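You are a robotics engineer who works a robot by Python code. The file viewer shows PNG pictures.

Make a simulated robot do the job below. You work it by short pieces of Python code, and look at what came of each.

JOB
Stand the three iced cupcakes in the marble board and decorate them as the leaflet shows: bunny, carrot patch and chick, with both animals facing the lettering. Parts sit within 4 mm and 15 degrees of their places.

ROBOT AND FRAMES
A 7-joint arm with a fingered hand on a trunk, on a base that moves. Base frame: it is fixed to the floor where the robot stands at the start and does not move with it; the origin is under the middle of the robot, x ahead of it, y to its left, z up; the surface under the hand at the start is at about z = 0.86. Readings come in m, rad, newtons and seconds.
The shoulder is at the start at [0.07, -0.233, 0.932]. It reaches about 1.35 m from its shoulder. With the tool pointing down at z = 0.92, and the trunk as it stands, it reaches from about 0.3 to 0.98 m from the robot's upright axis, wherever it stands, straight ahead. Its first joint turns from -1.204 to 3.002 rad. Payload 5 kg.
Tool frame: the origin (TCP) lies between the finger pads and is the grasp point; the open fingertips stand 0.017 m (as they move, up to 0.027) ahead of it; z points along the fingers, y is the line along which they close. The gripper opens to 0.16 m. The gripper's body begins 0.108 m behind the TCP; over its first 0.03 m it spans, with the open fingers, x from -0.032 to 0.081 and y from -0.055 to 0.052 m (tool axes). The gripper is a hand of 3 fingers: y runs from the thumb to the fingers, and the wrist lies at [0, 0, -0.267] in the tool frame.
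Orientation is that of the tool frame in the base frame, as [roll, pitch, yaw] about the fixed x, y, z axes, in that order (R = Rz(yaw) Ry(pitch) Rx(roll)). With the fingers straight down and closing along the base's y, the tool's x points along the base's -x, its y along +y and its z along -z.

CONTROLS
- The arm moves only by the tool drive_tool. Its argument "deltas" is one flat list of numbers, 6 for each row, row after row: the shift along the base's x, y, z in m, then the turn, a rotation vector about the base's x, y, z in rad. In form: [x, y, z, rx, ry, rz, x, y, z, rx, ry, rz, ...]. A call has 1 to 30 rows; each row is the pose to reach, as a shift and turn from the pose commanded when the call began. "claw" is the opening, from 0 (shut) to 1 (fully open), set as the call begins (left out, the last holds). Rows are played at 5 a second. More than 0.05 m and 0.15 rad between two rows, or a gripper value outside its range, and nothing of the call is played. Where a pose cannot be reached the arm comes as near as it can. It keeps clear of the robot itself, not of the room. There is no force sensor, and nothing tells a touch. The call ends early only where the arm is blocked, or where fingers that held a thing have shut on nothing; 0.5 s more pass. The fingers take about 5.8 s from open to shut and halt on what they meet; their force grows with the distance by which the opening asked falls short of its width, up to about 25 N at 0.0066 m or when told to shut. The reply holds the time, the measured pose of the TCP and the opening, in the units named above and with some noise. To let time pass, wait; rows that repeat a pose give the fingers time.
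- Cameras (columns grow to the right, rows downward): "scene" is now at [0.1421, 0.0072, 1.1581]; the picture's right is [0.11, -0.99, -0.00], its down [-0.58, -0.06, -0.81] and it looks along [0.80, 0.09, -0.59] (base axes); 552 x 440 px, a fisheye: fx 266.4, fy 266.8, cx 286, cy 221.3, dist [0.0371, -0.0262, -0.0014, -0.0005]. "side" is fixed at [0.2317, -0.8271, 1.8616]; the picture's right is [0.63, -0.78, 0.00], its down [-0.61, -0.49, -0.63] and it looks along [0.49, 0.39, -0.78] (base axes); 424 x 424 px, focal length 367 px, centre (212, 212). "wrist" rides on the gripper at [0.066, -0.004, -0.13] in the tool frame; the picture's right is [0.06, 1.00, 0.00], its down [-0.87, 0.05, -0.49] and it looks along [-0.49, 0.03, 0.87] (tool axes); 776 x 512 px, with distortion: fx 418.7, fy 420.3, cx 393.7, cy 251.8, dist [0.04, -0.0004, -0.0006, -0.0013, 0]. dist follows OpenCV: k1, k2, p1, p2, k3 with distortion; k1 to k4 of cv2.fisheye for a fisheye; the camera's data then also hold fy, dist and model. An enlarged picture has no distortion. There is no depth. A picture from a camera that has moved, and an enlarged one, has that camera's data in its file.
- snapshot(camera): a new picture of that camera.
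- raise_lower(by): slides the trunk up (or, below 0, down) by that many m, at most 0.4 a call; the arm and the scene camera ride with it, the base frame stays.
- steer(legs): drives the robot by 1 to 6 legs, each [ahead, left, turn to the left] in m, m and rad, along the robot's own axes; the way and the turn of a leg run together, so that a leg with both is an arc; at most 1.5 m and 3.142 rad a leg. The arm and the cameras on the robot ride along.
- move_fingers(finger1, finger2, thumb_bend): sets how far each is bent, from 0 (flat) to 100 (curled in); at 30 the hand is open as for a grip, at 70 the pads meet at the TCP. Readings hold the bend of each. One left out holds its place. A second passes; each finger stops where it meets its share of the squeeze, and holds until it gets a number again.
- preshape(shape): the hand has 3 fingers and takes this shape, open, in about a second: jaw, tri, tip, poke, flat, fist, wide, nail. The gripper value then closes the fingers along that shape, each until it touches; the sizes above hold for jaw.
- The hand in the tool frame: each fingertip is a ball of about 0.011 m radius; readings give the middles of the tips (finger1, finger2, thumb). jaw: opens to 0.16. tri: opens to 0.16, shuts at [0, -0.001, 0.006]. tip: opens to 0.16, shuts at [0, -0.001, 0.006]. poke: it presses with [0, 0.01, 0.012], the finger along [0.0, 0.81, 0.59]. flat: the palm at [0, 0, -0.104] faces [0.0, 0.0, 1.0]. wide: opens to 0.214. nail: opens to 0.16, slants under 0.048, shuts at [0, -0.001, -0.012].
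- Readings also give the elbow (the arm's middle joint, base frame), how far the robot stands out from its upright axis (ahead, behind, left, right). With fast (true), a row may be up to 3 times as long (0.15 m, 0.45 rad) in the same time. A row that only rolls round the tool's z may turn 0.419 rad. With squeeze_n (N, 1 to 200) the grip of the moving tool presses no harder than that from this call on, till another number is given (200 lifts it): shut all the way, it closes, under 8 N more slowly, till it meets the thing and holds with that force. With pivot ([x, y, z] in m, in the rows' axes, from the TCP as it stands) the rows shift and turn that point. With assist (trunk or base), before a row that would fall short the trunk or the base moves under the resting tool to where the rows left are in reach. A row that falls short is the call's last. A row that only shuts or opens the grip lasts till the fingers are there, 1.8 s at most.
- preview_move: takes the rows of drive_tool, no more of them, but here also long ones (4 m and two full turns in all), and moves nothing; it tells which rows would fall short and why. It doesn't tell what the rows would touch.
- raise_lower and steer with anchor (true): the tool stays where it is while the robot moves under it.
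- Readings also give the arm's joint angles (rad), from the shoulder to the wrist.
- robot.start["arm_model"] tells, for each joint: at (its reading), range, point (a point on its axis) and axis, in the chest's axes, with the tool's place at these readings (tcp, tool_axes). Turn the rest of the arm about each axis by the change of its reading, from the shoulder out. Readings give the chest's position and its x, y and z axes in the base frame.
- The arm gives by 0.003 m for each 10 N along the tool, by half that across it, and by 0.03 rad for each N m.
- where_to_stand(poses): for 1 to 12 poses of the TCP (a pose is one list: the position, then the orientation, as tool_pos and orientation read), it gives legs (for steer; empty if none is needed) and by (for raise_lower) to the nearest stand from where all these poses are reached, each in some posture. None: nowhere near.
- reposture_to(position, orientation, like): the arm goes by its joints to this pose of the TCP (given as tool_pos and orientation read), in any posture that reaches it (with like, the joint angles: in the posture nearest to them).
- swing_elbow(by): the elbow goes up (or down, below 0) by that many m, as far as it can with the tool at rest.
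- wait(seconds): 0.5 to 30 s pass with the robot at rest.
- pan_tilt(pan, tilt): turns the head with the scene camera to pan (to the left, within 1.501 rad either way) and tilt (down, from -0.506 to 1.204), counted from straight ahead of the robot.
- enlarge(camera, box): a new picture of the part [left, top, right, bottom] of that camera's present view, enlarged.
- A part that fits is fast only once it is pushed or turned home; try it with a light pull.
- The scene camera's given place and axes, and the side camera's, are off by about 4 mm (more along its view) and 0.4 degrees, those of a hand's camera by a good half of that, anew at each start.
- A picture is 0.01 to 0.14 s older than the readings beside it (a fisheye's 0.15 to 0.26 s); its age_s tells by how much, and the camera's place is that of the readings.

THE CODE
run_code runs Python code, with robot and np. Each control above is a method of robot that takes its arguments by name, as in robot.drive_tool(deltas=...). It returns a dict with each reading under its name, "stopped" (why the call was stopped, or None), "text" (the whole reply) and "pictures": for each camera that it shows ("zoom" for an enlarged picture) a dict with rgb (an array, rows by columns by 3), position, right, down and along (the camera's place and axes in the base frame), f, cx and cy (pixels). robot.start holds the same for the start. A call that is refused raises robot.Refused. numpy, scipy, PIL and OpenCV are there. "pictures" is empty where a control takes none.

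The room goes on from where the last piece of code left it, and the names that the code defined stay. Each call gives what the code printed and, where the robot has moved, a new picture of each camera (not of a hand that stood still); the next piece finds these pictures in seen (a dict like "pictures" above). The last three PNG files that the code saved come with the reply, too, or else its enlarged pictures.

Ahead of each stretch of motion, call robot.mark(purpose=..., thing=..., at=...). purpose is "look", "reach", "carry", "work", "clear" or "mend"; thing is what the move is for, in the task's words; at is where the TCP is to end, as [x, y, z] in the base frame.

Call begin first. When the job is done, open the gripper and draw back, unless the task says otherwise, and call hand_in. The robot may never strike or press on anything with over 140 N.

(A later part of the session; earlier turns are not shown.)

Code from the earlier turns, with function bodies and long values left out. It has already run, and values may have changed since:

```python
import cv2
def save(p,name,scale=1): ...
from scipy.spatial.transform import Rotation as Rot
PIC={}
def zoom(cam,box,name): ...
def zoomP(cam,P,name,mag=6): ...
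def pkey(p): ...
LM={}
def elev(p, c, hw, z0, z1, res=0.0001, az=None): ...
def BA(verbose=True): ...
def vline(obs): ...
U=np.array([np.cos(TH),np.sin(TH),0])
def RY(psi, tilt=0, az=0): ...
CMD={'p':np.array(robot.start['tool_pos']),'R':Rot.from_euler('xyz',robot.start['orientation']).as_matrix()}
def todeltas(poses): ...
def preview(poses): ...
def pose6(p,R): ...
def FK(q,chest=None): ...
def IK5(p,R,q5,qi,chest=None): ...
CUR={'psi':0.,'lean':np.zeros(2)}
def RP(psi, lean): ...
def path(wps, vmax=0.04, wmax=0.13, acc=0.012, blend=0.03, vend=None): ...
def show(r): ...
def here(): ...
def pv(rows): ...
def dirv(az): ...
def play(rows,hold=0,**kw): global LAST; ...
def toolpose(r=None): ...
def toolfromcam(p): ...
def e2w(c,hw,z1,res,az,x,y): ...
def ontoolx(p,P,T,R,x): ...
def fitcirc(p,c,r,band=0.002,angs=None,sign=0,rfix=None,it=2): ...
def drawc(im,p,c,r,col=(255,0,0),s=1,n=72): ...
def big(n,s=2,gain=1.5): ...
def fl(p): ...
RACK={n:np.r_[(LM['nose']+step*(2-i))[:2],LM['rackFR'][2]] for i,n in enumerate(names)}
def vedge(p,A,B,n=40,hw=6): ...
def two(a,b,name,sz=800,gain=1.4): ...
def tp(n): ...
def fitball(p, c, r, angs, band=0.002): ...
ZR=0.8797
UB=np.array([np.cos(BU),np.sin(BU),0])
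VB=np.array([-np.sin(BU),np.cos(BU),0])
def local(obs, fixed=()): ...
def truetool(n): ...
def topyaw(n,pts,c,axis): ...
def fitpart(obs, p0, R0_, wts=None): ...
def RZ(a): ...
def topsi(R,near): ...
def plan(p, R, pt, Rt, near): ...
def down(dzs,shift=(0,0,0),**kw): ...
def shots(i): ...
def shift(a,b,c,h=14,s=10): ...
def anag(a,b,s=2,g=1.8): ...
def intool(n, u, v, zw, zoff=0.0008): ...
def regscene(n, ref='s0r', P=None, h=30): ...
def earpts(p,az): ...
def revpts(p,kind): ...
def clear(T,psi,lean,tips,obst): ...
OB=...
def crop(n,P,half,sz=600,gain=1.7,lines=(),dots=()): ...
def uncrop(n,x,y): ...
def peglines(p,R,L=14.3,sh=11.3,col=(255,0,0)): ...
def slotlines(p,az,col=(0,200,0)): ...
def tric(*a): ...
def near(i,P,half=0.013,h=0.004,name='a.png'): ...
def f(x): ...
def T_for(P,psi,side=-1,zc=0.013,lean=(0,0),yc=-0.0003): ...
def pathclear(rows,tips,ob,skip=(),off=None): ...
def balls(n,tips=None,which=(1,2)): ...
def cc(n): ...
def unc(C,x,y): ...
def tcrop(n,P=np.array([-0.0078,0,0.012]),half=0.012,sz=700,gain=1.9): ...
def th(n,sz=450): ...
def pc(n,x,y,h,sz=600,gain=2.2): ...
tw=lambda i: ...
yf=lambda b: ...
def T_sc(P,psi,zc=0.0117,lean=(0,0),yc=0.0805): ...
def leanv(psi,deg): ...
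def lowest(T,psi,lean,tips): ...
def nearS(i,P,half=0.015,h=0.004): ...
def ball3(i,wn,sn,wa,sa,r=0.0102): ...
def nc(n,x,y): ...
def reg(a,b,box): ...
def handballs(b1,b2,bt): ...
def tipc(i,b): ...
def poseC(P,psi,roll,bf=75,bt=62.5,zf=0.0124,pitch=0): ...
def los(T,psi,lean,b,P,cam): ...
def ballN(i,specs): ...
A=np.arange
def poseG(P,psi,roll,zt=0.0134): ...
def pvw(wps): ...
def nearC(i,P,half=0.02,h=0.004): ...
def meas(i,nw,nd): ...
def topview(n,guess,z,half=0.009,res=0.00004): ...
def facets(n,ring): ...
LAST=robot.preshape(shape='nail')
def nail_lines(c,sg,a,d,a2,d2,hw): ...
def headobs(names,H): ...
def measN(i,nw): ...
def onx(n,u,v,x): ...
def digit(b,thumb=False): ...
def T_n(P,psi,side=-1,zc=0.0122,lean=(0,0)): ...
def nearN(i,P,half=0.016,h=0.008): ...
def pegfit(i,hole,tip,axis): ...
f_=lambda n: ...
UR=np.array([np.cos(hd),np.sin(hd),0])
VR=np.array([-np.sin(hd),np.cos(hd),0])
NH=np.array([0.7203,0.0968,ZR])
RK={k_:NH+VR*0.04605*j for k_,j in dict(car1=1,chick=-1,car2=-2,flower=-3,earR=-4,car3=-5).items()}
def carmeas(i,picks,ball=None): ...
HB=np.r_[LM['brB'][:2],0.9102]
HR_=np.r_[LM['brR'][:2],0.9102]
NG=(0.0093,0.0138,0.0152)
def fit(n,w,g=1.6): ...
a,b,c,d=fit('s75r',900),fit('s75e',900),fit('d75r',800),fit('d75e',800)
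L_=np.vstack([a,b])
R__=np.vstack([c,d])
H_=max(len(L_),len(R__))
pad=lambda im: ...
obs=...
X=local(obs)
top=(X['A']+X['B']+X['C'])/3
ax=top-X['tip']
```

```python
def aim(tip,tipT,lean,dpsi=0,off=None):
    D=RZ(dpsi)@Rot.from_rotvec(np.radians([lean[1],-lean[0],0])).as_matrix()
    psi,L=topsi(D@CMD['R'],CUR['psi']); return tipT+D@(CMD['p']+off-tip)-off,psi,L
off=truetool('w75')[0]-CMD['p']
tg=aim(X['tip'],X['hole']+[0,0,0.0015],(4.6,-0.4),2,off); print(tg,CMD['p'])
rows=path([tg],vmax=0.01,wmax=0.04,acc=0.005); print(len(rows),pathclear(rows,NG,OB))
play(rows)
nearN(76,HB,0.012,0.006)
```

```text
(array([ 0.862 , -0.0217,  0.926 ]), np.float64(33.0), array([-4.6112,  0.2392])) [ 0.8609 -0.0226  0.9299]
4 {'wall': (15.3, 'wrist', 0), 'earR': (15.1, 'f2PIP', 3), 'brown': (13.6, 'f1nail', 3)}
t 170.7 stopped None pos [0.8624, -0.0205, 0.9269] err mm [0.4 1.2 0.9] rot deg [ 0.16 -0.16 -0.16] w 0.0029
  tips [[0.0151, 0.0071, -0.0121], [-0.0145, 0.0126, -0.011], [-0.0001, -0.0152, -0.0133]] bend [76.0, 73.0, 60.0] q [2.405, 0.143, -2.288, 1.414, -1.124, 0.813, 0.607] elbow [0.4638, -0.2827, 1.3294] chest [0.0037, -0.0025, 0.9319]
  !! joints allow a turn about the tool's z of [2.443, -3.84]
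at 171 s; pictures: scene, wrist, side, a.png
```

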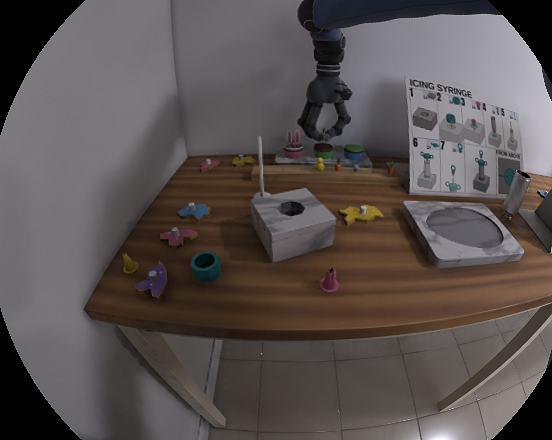

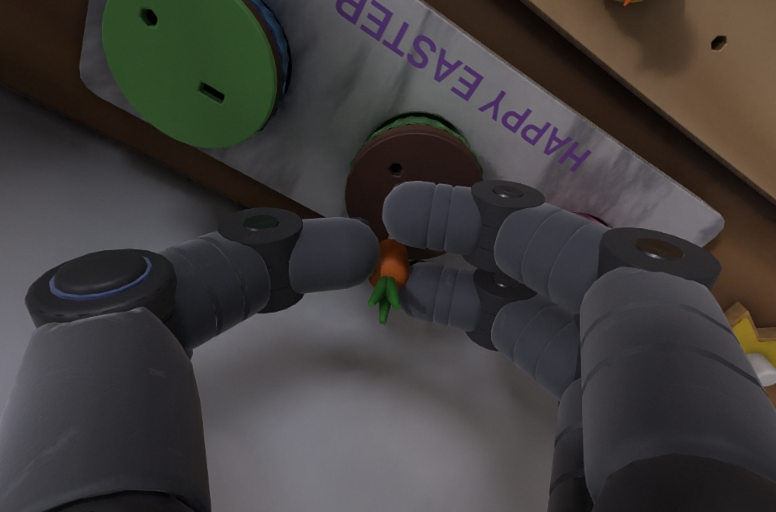

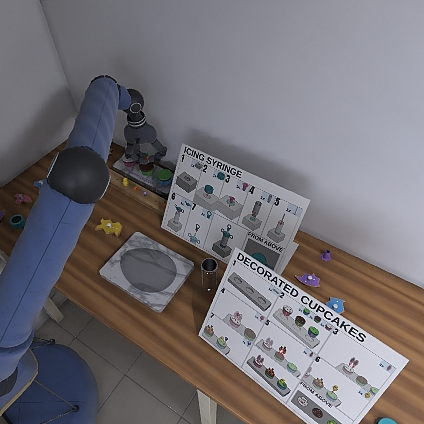

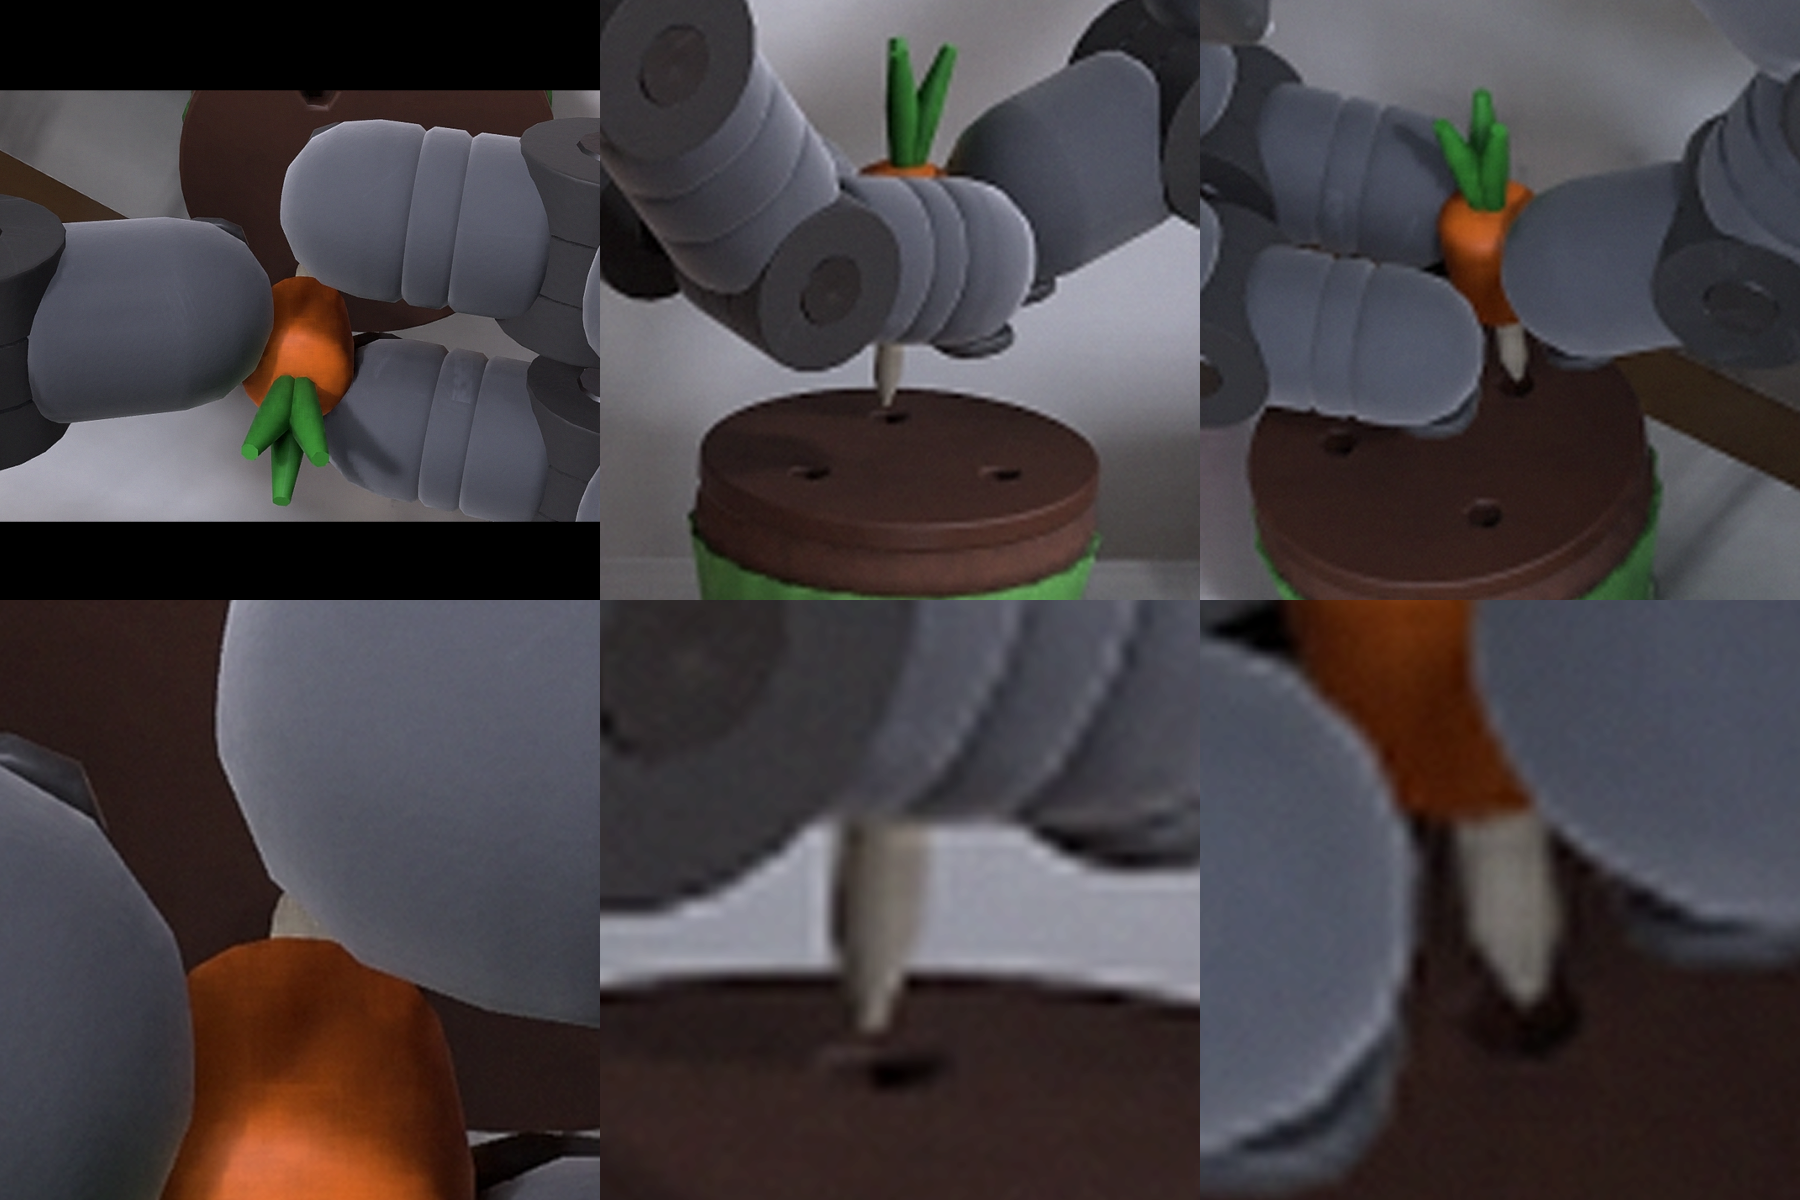

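```python
X=local([('hole',)+uncrop('s76',880,1066),('hole',)+uncrop('d76',1522,1014),('tip',)+uncrop('s76',874,1028),('tip',)+uncrop('d76',1527,1000)]); d=X['tip']-X['hole']; print(d*1e3)
assert np.linalg.norm(d[:2])<0.0013
down((1.5,4.5,8.5,12.5,15.3,16.6),shift=np.r_[-0.6*d[:2],0])
nearN(77,HB,0.016,0.006)
```

```text
res mm [0.22 0.22 0.23 0.23]
[0.3266 0.0666 1.0625]
t 172.0 stopped None pos [0.8612, -0.0198, 0.9114] err mm [-0.6  2.   2. ] rot deg [ 0.16 -0.16 -0.16] w 0.0033
  tips [[0.0151, 0.0071, -0.0121], [-0.0145, 0.0126, -0.011], [-0.0001, -0.0152, -0.0133]] bend [76.0, 73.0, 60.0] q [2.361, 0.166, -2.232, 1.419, -1.175, 0.757, 0.597] elbow [0.478, -0.2951, 1.3131] chest [0.0037, -0.0024, 0.9317]
  !! joints allow a turn about the tool's z of [2.443, -3.84]
at 172 s; pictures: scene, wrist, side, a.png
```

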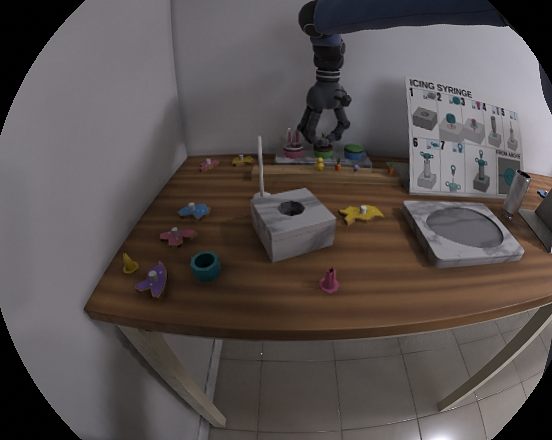

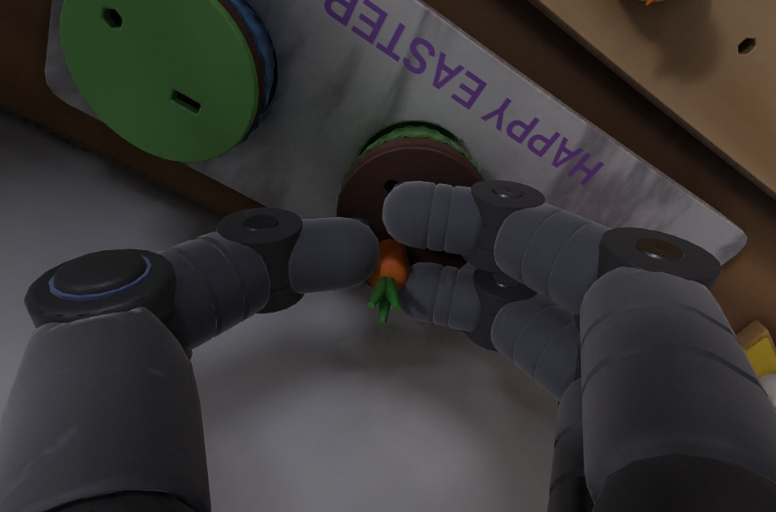

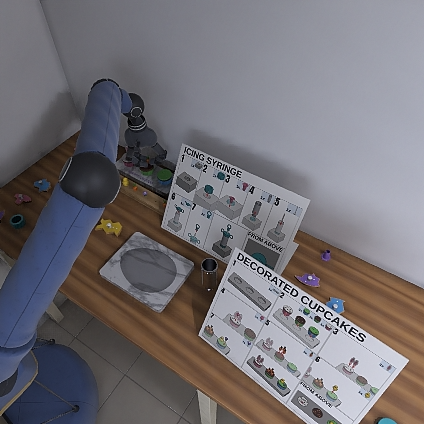

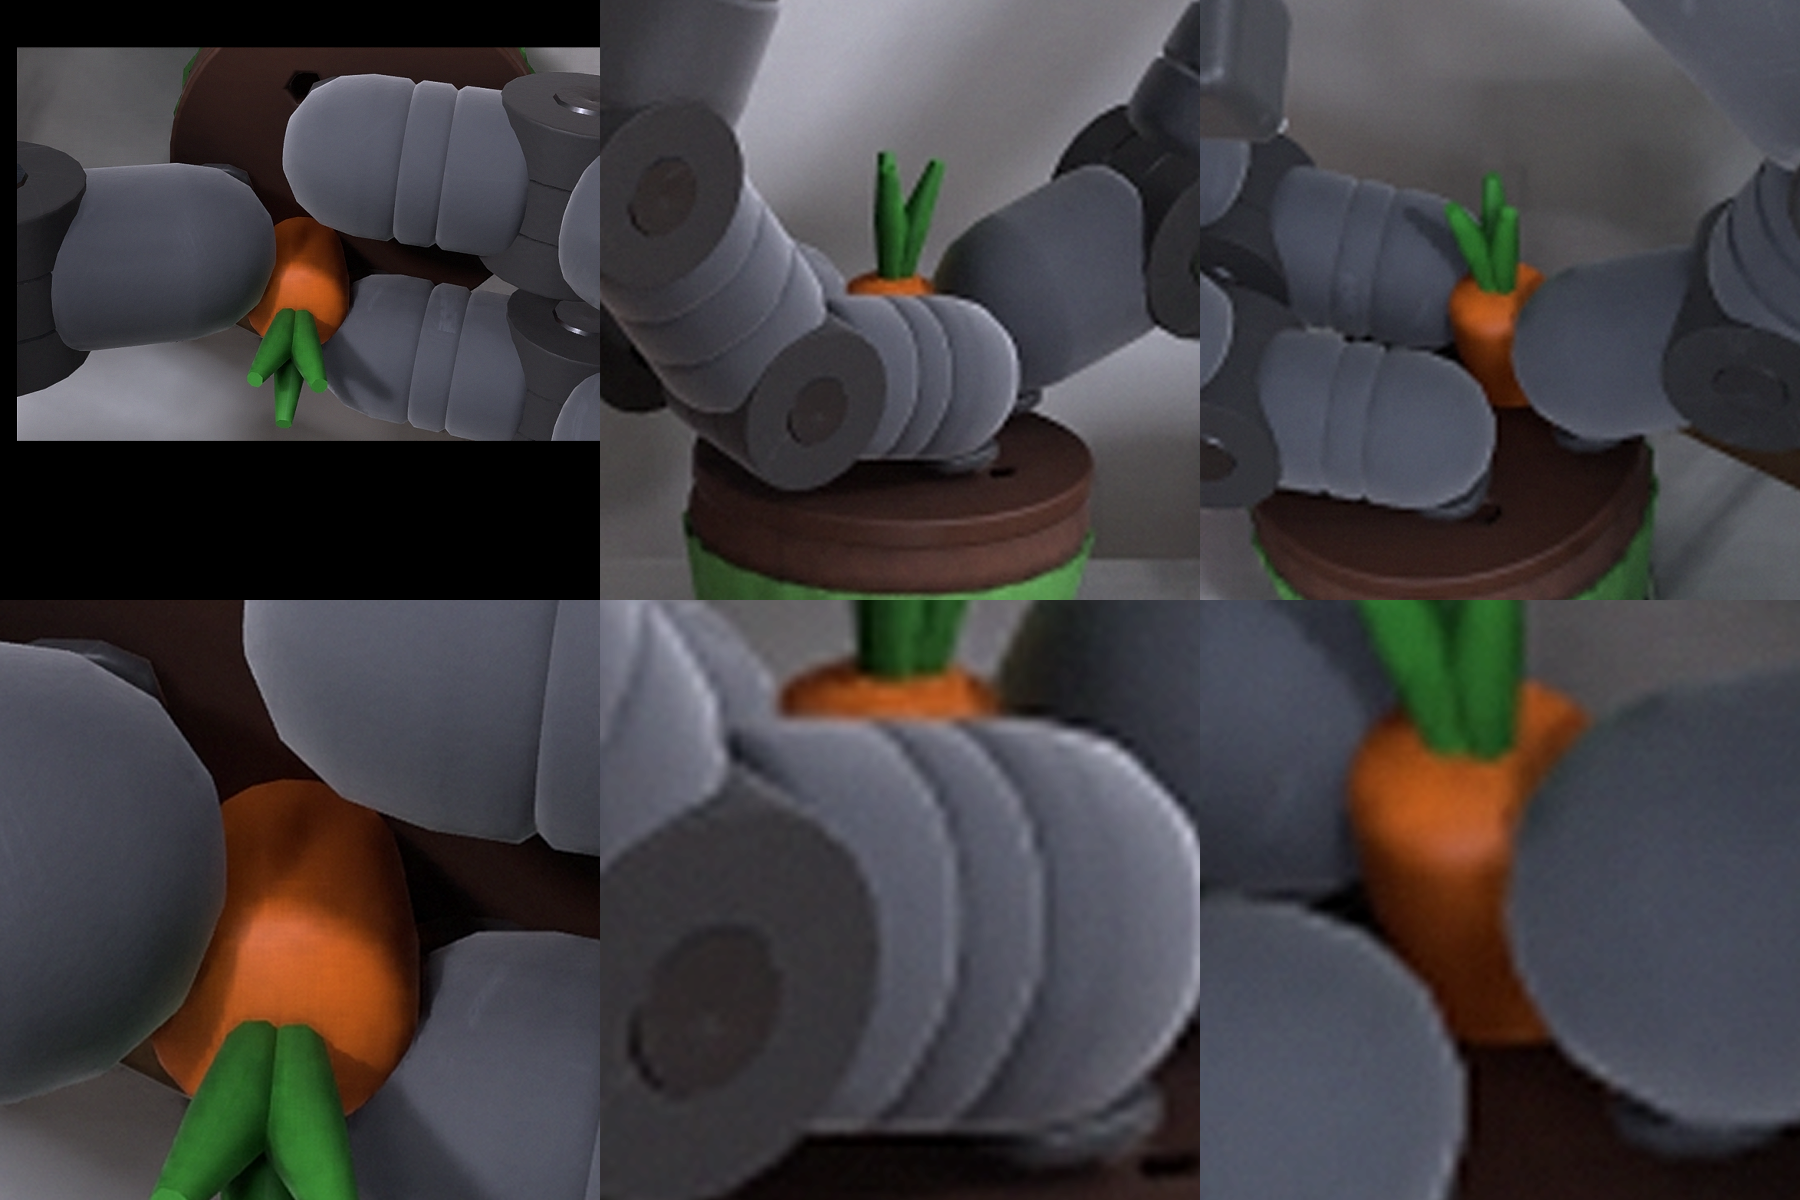

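```python
robot.mark(purpose='clear',thing='carrot',at=fl(CMD['p']+[0,0,0.045]))
down((0,),claw=0.125)
zoomP('scene',HB+[0,0,0.015],'s78',10); zoomP('side',HB+[0,0,0.015],'d78',12)
G0=dict(chick=np.array([0.755,-0.008,ZR]),car2=np.array([0.762,-0.054,ZR]),flower=np.array([0.769,-0.10,ZR]),car3=np.array([0.783,-0.19,ZR]))
ims=[[crop('s78',HB+[0,0,0.016],0.022,360)],[crop('d78',HB+[0,0,0.016],0.022,360)]]
for k_ in G0:
    zoomP('scene',G0[k_]+[0,0,0.016],'s78'+k_,12); zoomP('side',G0[k_]+[0,0,0.016],'d78'+k_,14)
    for j,c in enumerate('sd'): ims[j].append(crop(c+'78'+k_,G0[k_]+[0,0,0.016],0.026,360))
save(np.vstack([np.hstack(ims[0]),np.hstack(ims[1])]),'a.png')
```

```text
t 173.5 stopped None pos [0.861, -0.0202, 0.9118] err mm [-0.8  1.6  2.4] rot deg [ 0.13 -0.11 -0.16] w 0.0226
  tips [[0.0157, 0.0218, -0.0131], [-0.0144, 0.0211, -0.0117], [-0.0001, -0.0225, -0.0136]] bend [70.0, 70.0, 56.0] q [2.361, 0.166, -2.232, 1.415, -1.175, 0.761, 0.593] elbow [0.478, -0.2951, 1.3131] chest [0.0035, -0.0024, 0.9317]
  !! joints allow a turn about the tool's z of [2.443, -3.84]
at 173 s; pictures: scene, wrist, side, a.png
```

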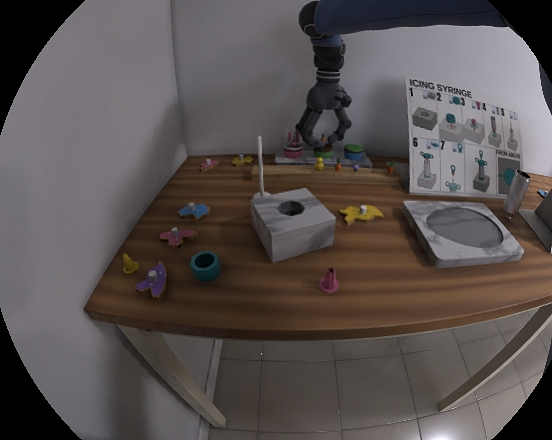

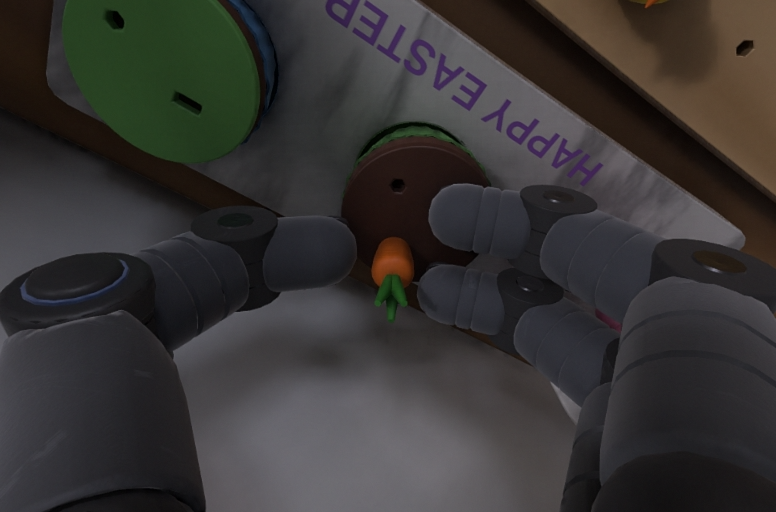

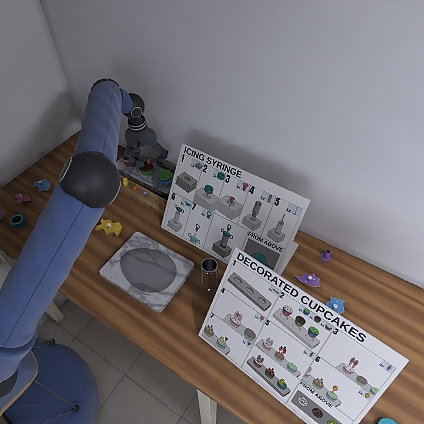

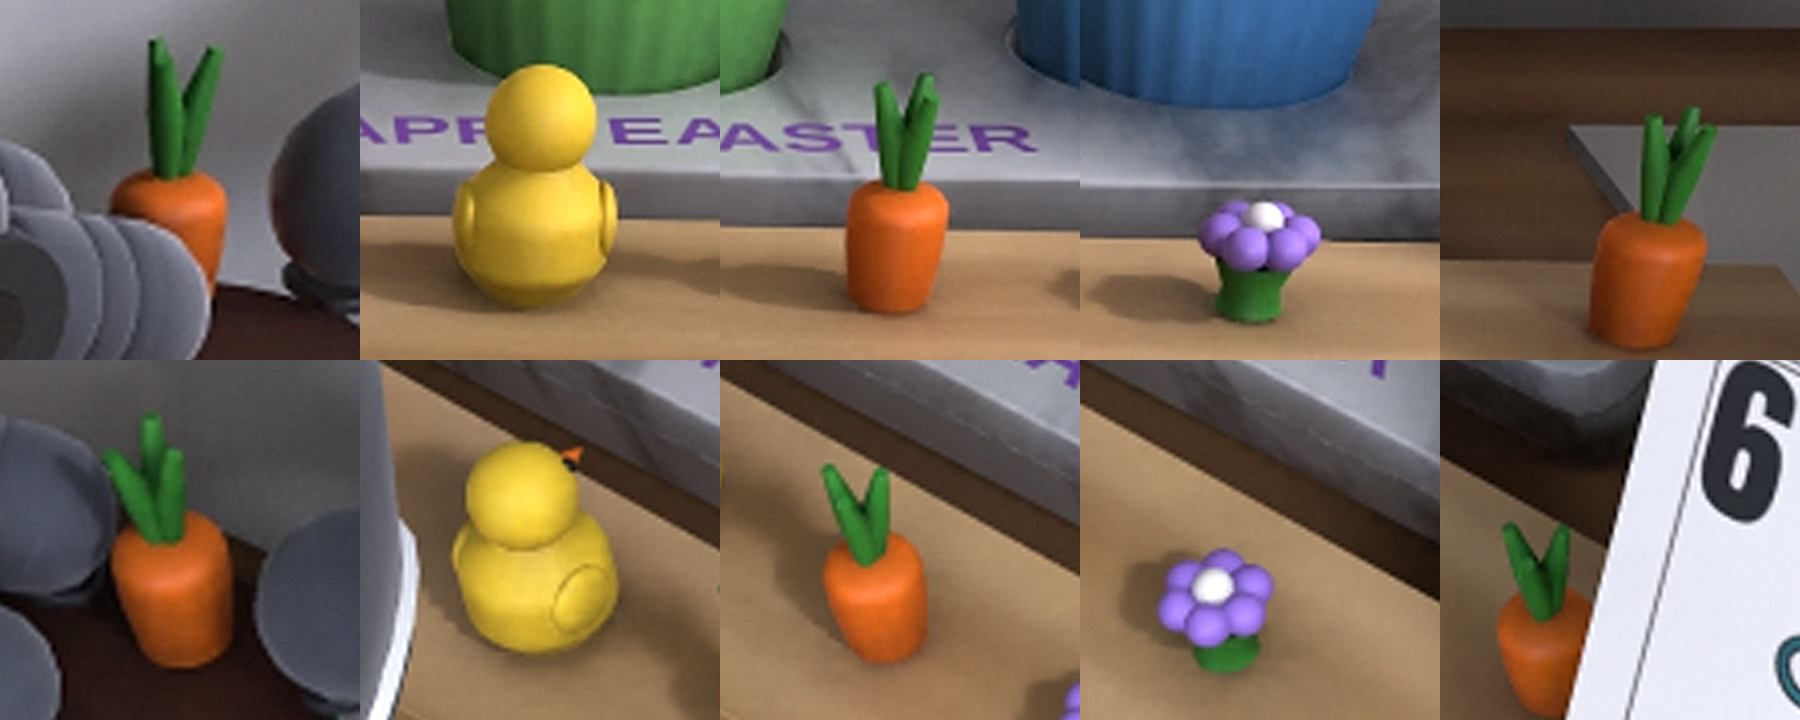

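```python
pk={'chick':[((541,119),(522,496))],'flower':[((1263,218),(1213,586))],'car2':[((882,86),(830,468)),((926,77),(882,473))],'car3':[((1654,119),(1510,527)),((1691,110),(1563,528))]}
Q={k_:[tric(('s78'+k_,)+a,('d78'+k_,)+b) for a,b in v] for k_,v in pk.items()}; print(Q)
c2=(Q['car2'][0][0]+Q['car2'][1][0])/2-0.0023*dirv(33); c3=(Q['car3'][0][0]+Q['car3'][1][0])/2-0.0023*dirv(33); ch=Q['chick'][0][0]-0.001*U; fw=Q['flower'][0][0]
Pts=np.array([ch,c2,fw,c3]); js=np.array([-1,-2,-3,-5]); M=np.c_[np.ones(4),js*0.04605]; s=np.linalg.lstsq(M,Pts[:,:2],rcond=None)[0]; print(s,(M@s-Pts[:,:2])*1e3)
def setrack(nh,hdeg):
    global NH,UR,VR,RK
    NH=np.r_[nh[:2],ZR]; UR=dirv(hdeg); VR=dirv(hdeg+90)
    RK={k_:NH+VR*0.04605*j for k_,j in dict(car1=1,chick=-1,car2=-2,flower=-3,earR=-4,car3=-5).items()}
    for k_,kind in (('chick','chick'),('car2','car'),('flower','flower'),('car3','car')):
        if k_ in OB: OB[k_]=revpts(RK[k_],kind)
    g=np.mgrid[-0.0245:0.0246:0.0035,-0.26:0.12:0.0035].reshape(2,-1).T; OB['rack']=NH+g[:,:1]*UR+g[:,1:]*VR
hdeg=np.degrees(np.arctan2(-s[1,0],s[1,1])); setrack(s[0],hdeg); print(hdeg,RK,'shift of car2',RK['car2']-RACK['car2'])
OB['carB']=revpts(HB+[0,0.0015,0],'car')
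g=np.mgrid[-0.058:0.04:0.004,-0.226:0.056:0.004].reshape(2,-1).T; OB['board']=LM['holeL']+g[:,:1]*UB+g[:,1:]*VB
NO=(0.0218,0.0211,0.0225)
for ps in (85,92,98,-88): print('pick',ps,clear(T_n(RK['car2'],ps,zc=0.0137),ps,(0,0),NG,OB))
for ps in (28,33,38,45): print('FR',ps,clear(T_n(HR_,ps,zc=0.0137),ps,(0,0),NG,{k_:OB[k_] for k_ in('carB',)}))
```

```text
{'chick': [(array([ 0.7543, -0.0075,  0.9052]), [0.1, 0.1])], 'flower': [(array([ 0.7594, -0.0997,  0.894 ]), [0.0, 0.0])], 'car2': [(array([ 0.7565, -0.0493,  0.9121]), [0.1, 0.1]), (array([ 0.7605, -0.0557,  0.912 ]), [0.1, 0.1])], 'car3': [(array([ 0.7656, -0.187 ,  0.9121]), [0.1, 0.1]), (array([ 0.7701, -0.193 ,  0.9119]), [0.2, 0.2])]}
[[ 0.7502  0.0382]
 [-0.0683  0.997 ]] [[ 0.0041 -0.1296]
 [-0.1161  0.0856]
 [ 0.166   0.1309]
 [-0.054  -0.0869]]
3.9179440064800586 {'car1': array([0.747 , 0.0841, 0.8797]), 'chick': array([ 0.7533, -0.0078,  0.8797]), 'car2': array([ 0.7564, -0.0537,  0.8797]), 'flower': array([ 0.7596, -0.0997,  0.8797]), 'earR': array([ 0.7627, -0.1456,  0.8797]), 'car3': array([ 0.7659, -0.1915,  0.8797])} shift of car2 [ 0.0205 -0.0603 -0.0003]
pick 85 {'chick': (16.6, 'f2distal'), 'car2': (-1.7, 'f2distal'), 'flower': (9.6, 'f1distal'), 'rack': (0.8, 'f1nail'), 'board': (8.7, 'thmid'), 'brown': (23.8, 'thPIP'), 'green': (23.6, 'thPIP')}
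pick 92 {'chick': (18.4, 'f2distal'), 'car2': (-1.7, 'f2distal'), 'flower': (7.3, 'f1distal'), 'rack': (0.7, 'f2nail'), 'board': (8.6, 'thdistal'), 'brown': (20.2, 'thPIP')}
pick 98 {'chick': (20.0, 'f2distal'), 'car2': (-1.7, 'f2distal'), 'flower': (5.7, 'f1distal'), 'rack': (1.1, 'thnail'), 'board': (8.5, 'thdistal'), 'brown': (18.5, 'thPIP')}
pick -88 {'chick': (4.5, 'f1distal'), 'car2': (-1.7, 'f2distal'), 'flower': (21.5, 'f2distal'), 'rack': (0.8, 'f2nail'), 'board': (12.0, 'f2distal'), 'brown': (11.6, 'f1mid'), 'green': (22.7, 'f2PIP')}
FR 28 {'carB': (2.9, 'f2distal')}
FR 33 {'carB': (4.3, 'f2distal')}
FR 38 {'carB': (5.6, 'f2distal')}
FR 45 {'carB': (7.5, 'f2distal')}
at 173 s; pictures: none, as the robot has not moved
```

```python
OFFD=np.array([-0.0004,0.0008,0.0017])
Tc=T_n(RK['car2'],92,zc=0.0137)-OFFD; p0=CMD['p'].copy()
rows=path([(p0+[0,0,0.052],33,(-3,0)),(np.r_[0.80,-0.04,0.962],66,(0,0)),(Tc+[0,0,0.06],92,(0,0)),(Tc+[0,0,0.005],92,(0,0))],blend=[0.012,0.03,0.018],wmax=0.14,acc=0.01)
c=pathclear(rows,NO,OB); print(len(rows),c); assert pv(rows) and min(v[0] for k_,v in c.items() if k_!='brown')>2.5
robot.mark(purpose='reach',thing='carrot',at=fl(Tc))
play(rows)
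nearN(79,RK['car2'],0.02,0.016)
```

```text
14 {'earR': (7.1, 'f2DIP', 0), 'bunny': (14.9, 'f2DIP', 0), 'earL': (17.8, 'f2PIP', 0), 'nose': (24.2, 'f2mid', 0), 'brown': (0.8, 'f1nail', 0), 'green': (15.5, 'thDIP', 0), 'carB': (3.9, 'f2distal', 0), 'wall': (24.4, 'thPIP', 2), 'car2': (4.8, 'f2distal', 13), 'flower': (14.9, 'f1distal', 13), 'chick': (21.2, 'f2distal', 13), 'rack': (4.6, 'f2nail', 13), 'board': (10.1, 'thnail', 13)}
14 rows: every row is in reach
t 176.7 stopped None pos [0.7571, -0.0611, 0.887] err mm [-0.4  0.7  1.8] rot deg [ 0.23 -0.03 -0.18] w 0.0209
  tips [[0.0148, 0.0218, -0.0117], [-0.0144, 0.0211, -0.0117], [0.0001, -0.021, -0.0126]] bend [70.0, 70.0, 56.0] q [2.442, 0.298, -2.232, 1.714, -1.108, 0.761, -0.288] elbow [0.4405, -0.3671, 1.3357] chest [0.0034, -0.0028, 0.9321]
  !! joints allow a turn about the tool's z of [3.316, -2.793]
at 177 s; pictures: scene, wrist, side, a.png
```

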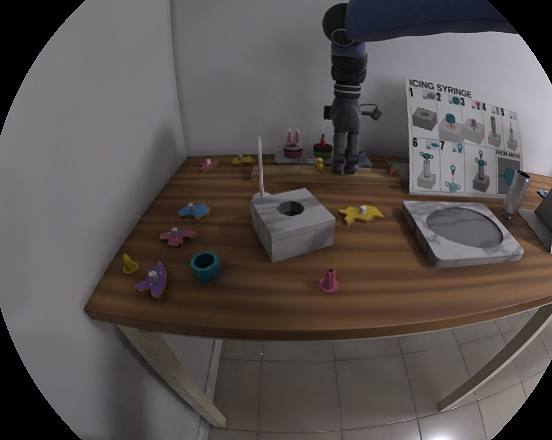

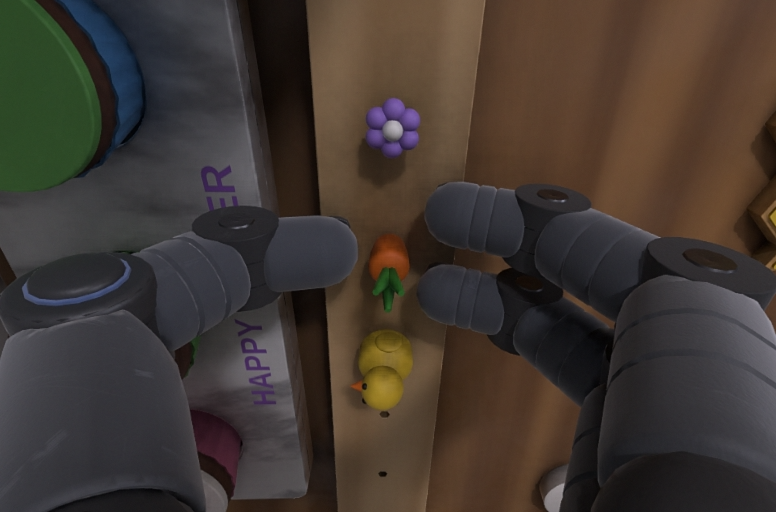

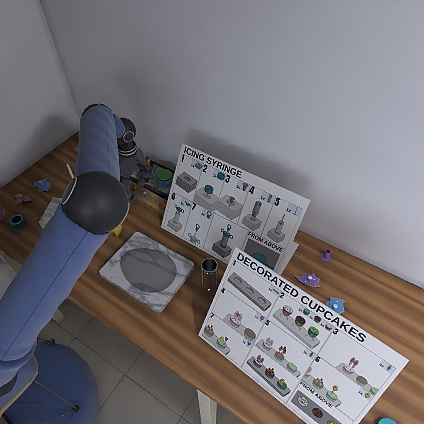

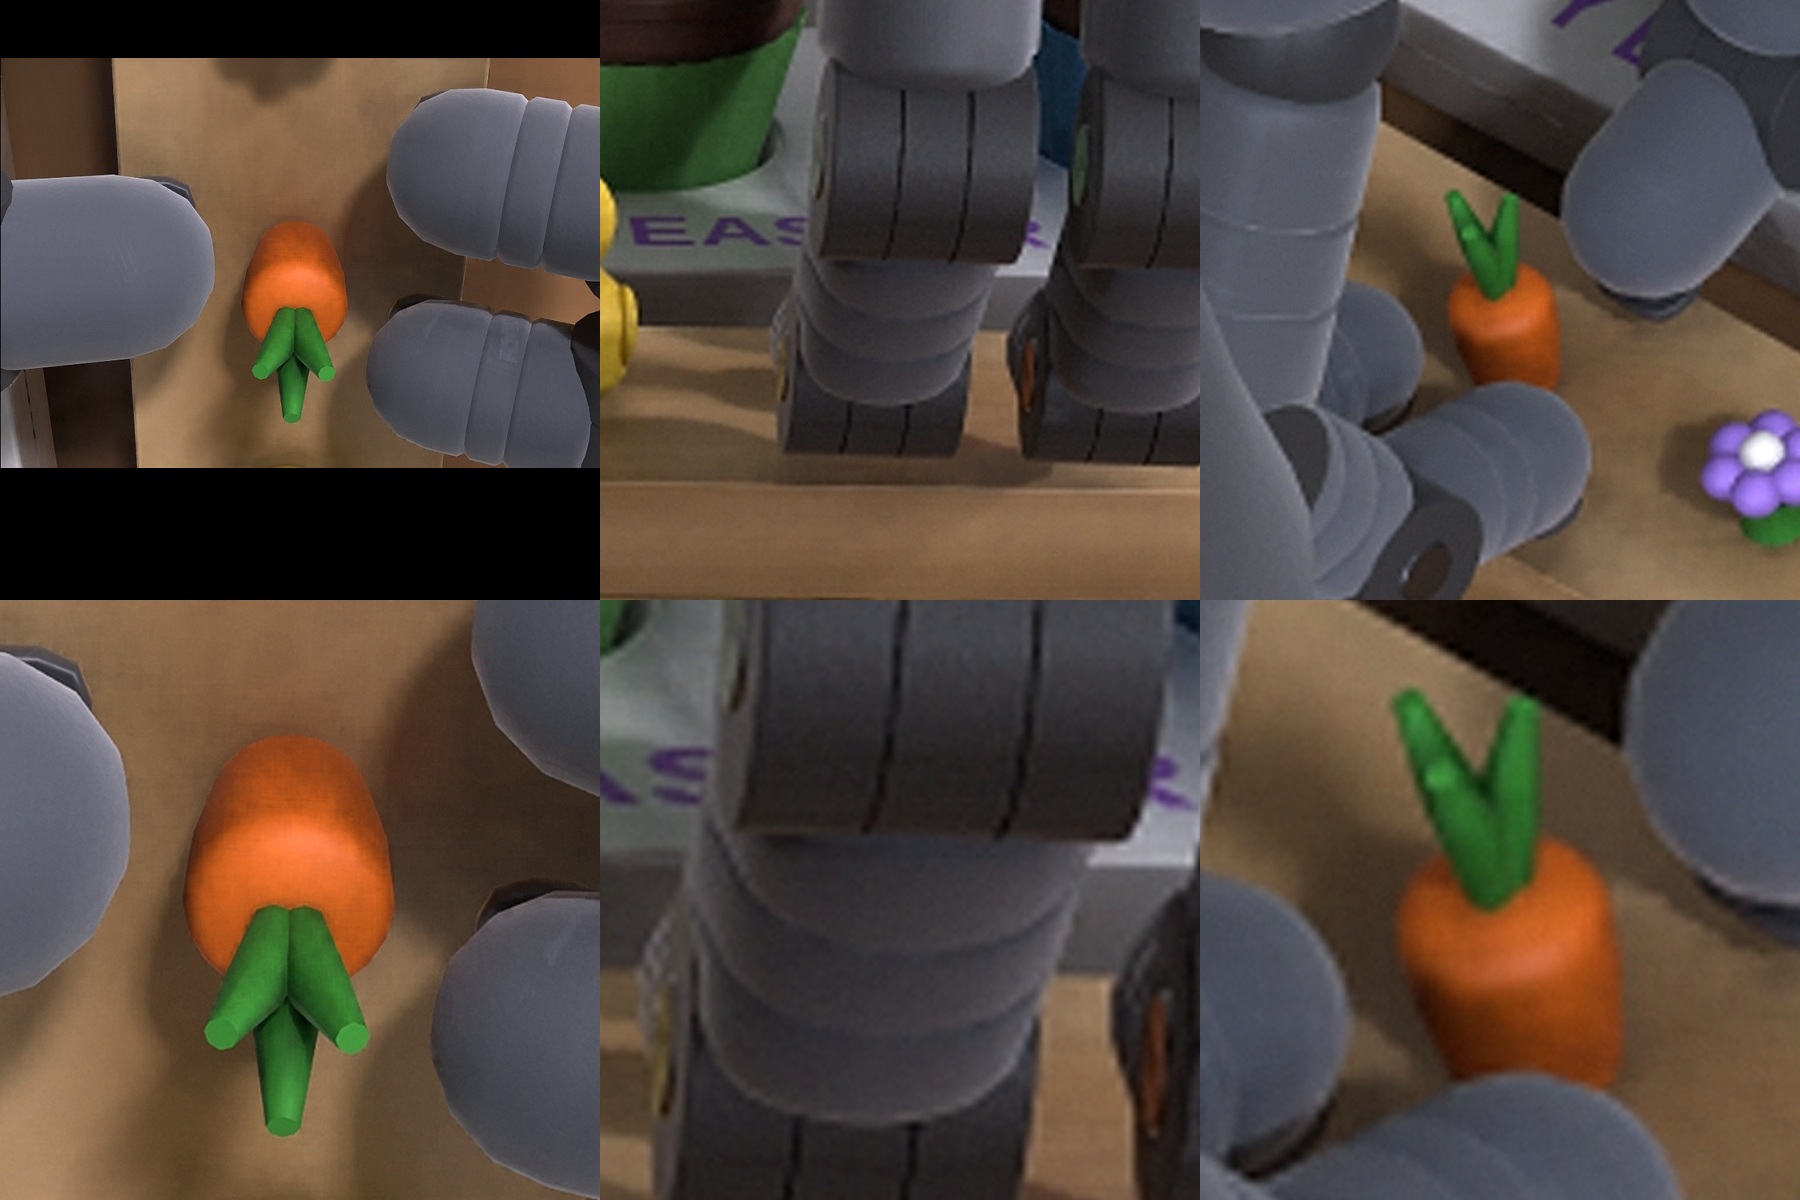

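```python
ct,cw=carmeas(79,dict(w=[(221,1034),(351,1037),(283,1126)],d=[(1524,707),(1437,776),(1408,701)]),(2,[('w79',A(-40,90,3)),('d79',A(60,220,3))]))
dz=(ct[2]+0.0333+0.012-0.0142)*1e3+0.3; sh=np.array([ct[0]+0.0073,ct[1]+0.0001,0]); print(dz,sh)
assert 3<dz<7 and np.linalg.norm(sh)<0.002
down((dz*0.5,dz*0.9,dz),shift=CMD['R']@sh)
down((0,),claw=0,squeeze_n=6)
nearN(80,RK['car2'],0.02,0.016)
```

```text
w79 11.65 0.93  d79 11.6 0.96
res mm [0.04 0.04 0.05 0.18 0.16 0.21 0.03 0.14]
leaf centre [ 0.7567 -0.053   0.9118] az [ -28.1 -148.7   93.4] z [0.9119 0.9115 0.9118] off [-0.0003  0.0014  0.0004]
in tool [-0.0075  0.0002 -0.0261] {'f2': array([-0.0008, -0.0222, -0.0106])}
5.292333335460838 [-0.0002  0.0003  0.    ]
t 177.6 stopped None pos [0.7552, -0.0602, 0.8809] err mm [-2.   1.4  1. ] rot deg [ 0.35 -0.08 -0.18] w 0.0209
  tips [[0.0148, 0.0218, -0.0117], [-0.0144, 0.0211, -0.0117], [0.0001, -0.021, -0.0126]] bend [70.0, 70.0, 56.0] q [2.435, 0.3, -2.229, 1.719, -1.105, 0.752, -0.283] elbow [0.442, -0.3714, 1.3304] chest [0.0033, -0.0028, 0.9321]
  !! joints allow a turn about the tool's z of [3.316, -2.793]
t 179.1 stopped None pos [0.7552, -0.0601, 0.8807] err mm [-2.   1.5  0.8] rot deg [ 0.34 -0.02 -0.18] w 0.0042
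  tips [[0.0153, 0.0074, -0.0129], [-0.0154, 0.0135, -0.0116], [-0.0001, -0.016, -0.0137]] bend [75.0, 73.0, 59.0] q [2.435, 0.3, -2.229, 1.719, -1.105, 0.752, -0.283] elbow [0.442, -0.3714, 1.3304] chest [0.0034, -0.0027, 0.9321]
  !! joints allow a turn about the tool's z of [3.316, -2.793]
at 179 s; pictures: scene, wrist, side, a.png
```

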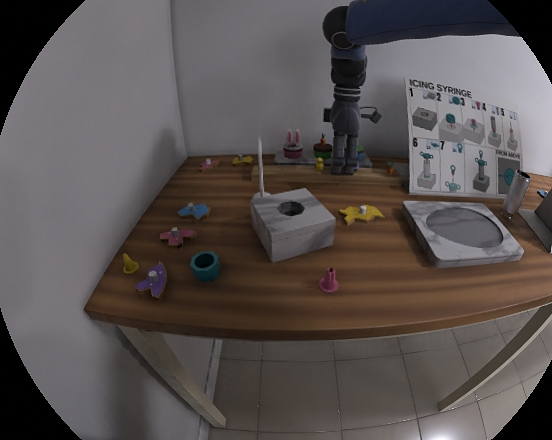

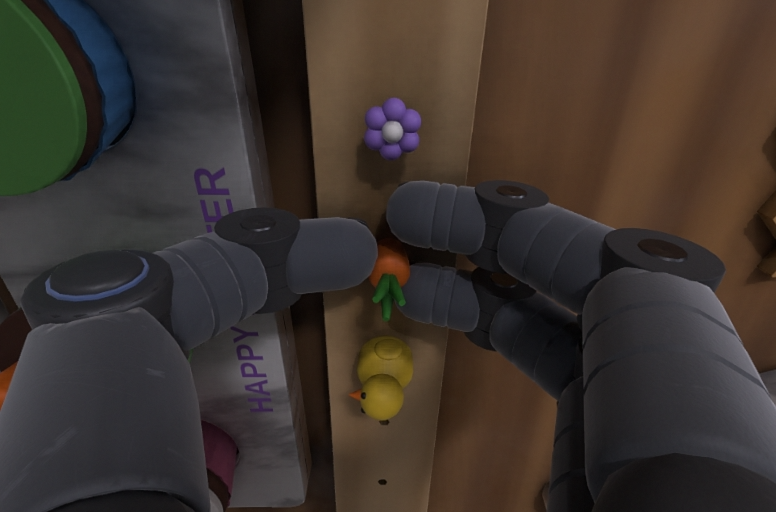

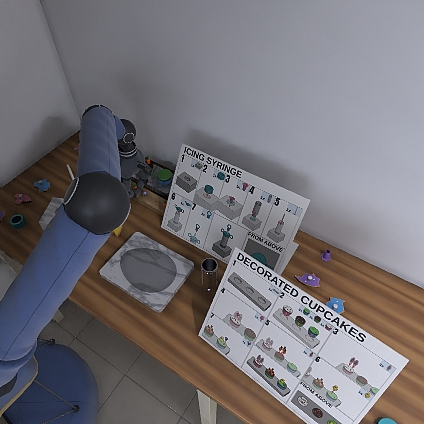

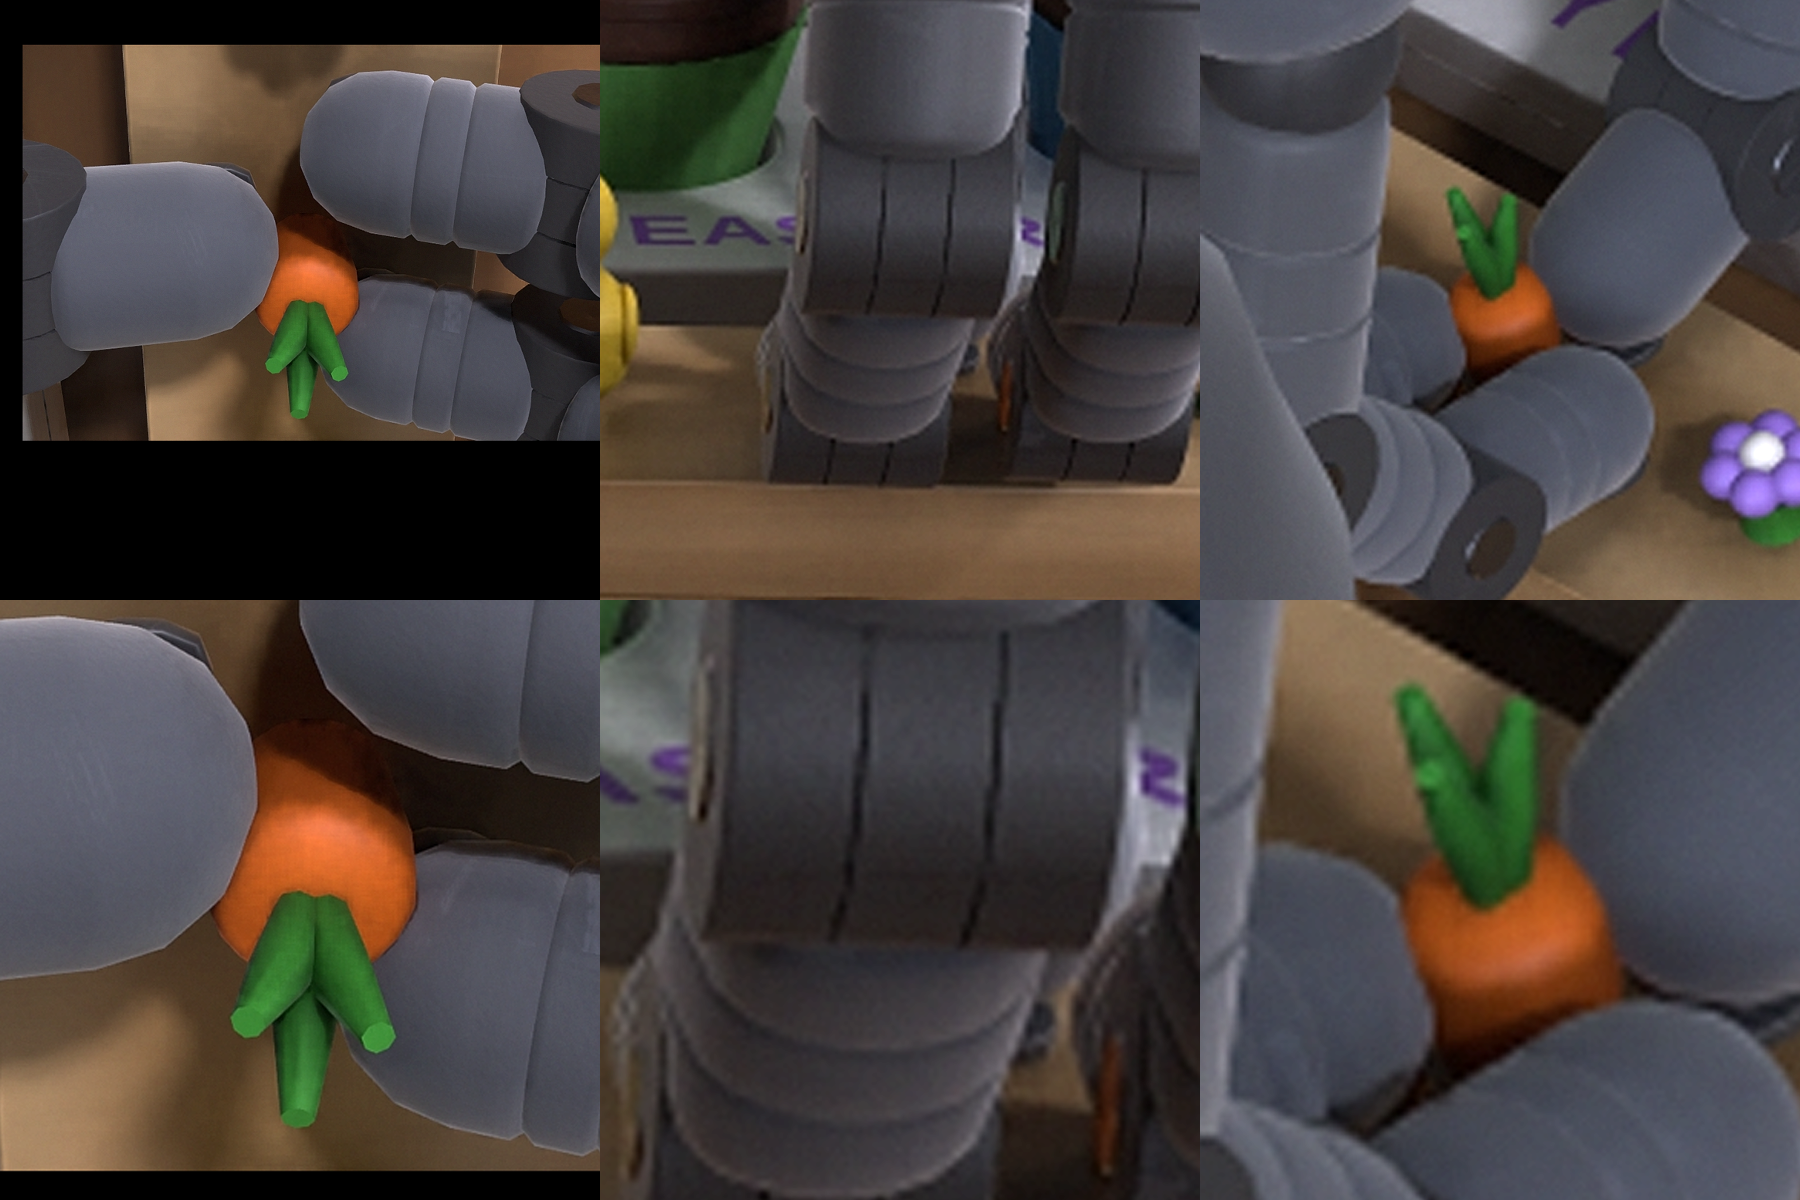

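```python
p=robot.snapshot(camera='wrist')['pictures']['wrist']; save(p,'b.png')
zoomP('scene',np.array([0.78,-0.04,0.89]),'ov',3); zoomP('side',np.array([0.78,-0.04,0.89]),'ov2',4)
save(PIC['ov'],'a.png'); save(PIC['ov2'],'c.png')
print(RK, RACK, LAST['text'])
```

```text
{'car1': array([0.747 , 0.0841, 0.8797]), 'chick': array([ 0.7533, -0.0078,  0.8797]), 'car2': array([ 0.7564, -0.0537,  0.8797]), 'flower': array([ 0.7596, -0.0997,  0.8797]), 'earR': array([ 0.7627, -0.1456,  0.8797]), 'car3': array([ 0.7659, -0.1915,  0.8797])} {'earL': array([0.7164, 0.1898, 0.88  ]), 'car1': array([0.7213, 0.144 , 0.88  ]), 'nose': array([0.7262, 0.0982, 0.88  ]), 'chick': array([0.7311, 0.0524, 0.88  ]), 'car2': array([0.736 , 0.0066, 0.88  ]), 'flower': array([ 0.7409, -0.0392,  0.88  ]), 'earR': array([ 0.7458, -0.085 ,  0.88  ]), 'car3': array([ 0.7507, -0.1307,  0.88  ])} t: 179.1
tool_pos: [0.7552, -0.0601, 0.8807]
orientation: [-3.141, 0.006, -1.539]
grip_width: 0.0042
shape: nail
bend: [75.0, 73.0, 59.0]
fingertips: [[0.0153, 0.0074, -0.0129], [-0.0154, 0.0135, -0.0116], [-0.0001, -0.016, -0.0137]]
joint angles: [2.435, 0.3, -2.229, 1.719, -1.105, 0.752, -0.283]
elbow: [0.442, -0.3714, 1.3304]
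joints allow a turn about the tool's z of: [3.316, -2.793]
trunk travel left (down, up): [-0.322, 0.618]
robot x, y, heading: [0.0011, 0.0002, 0.001]
stands out: [0.84, 0.28, 0.28, 0.466]
chest position: [0.0034, -0.0027, 0.9321]
chest axes: [[1.0, 0.0, -0.0044], [0.0, 1.0, 0.0025], [0.0044, -0.0025, 1.0]]
head pan, tilt: [0.113, 0.623]
at 179 s; pictures: b.png, a.png, c.png
```

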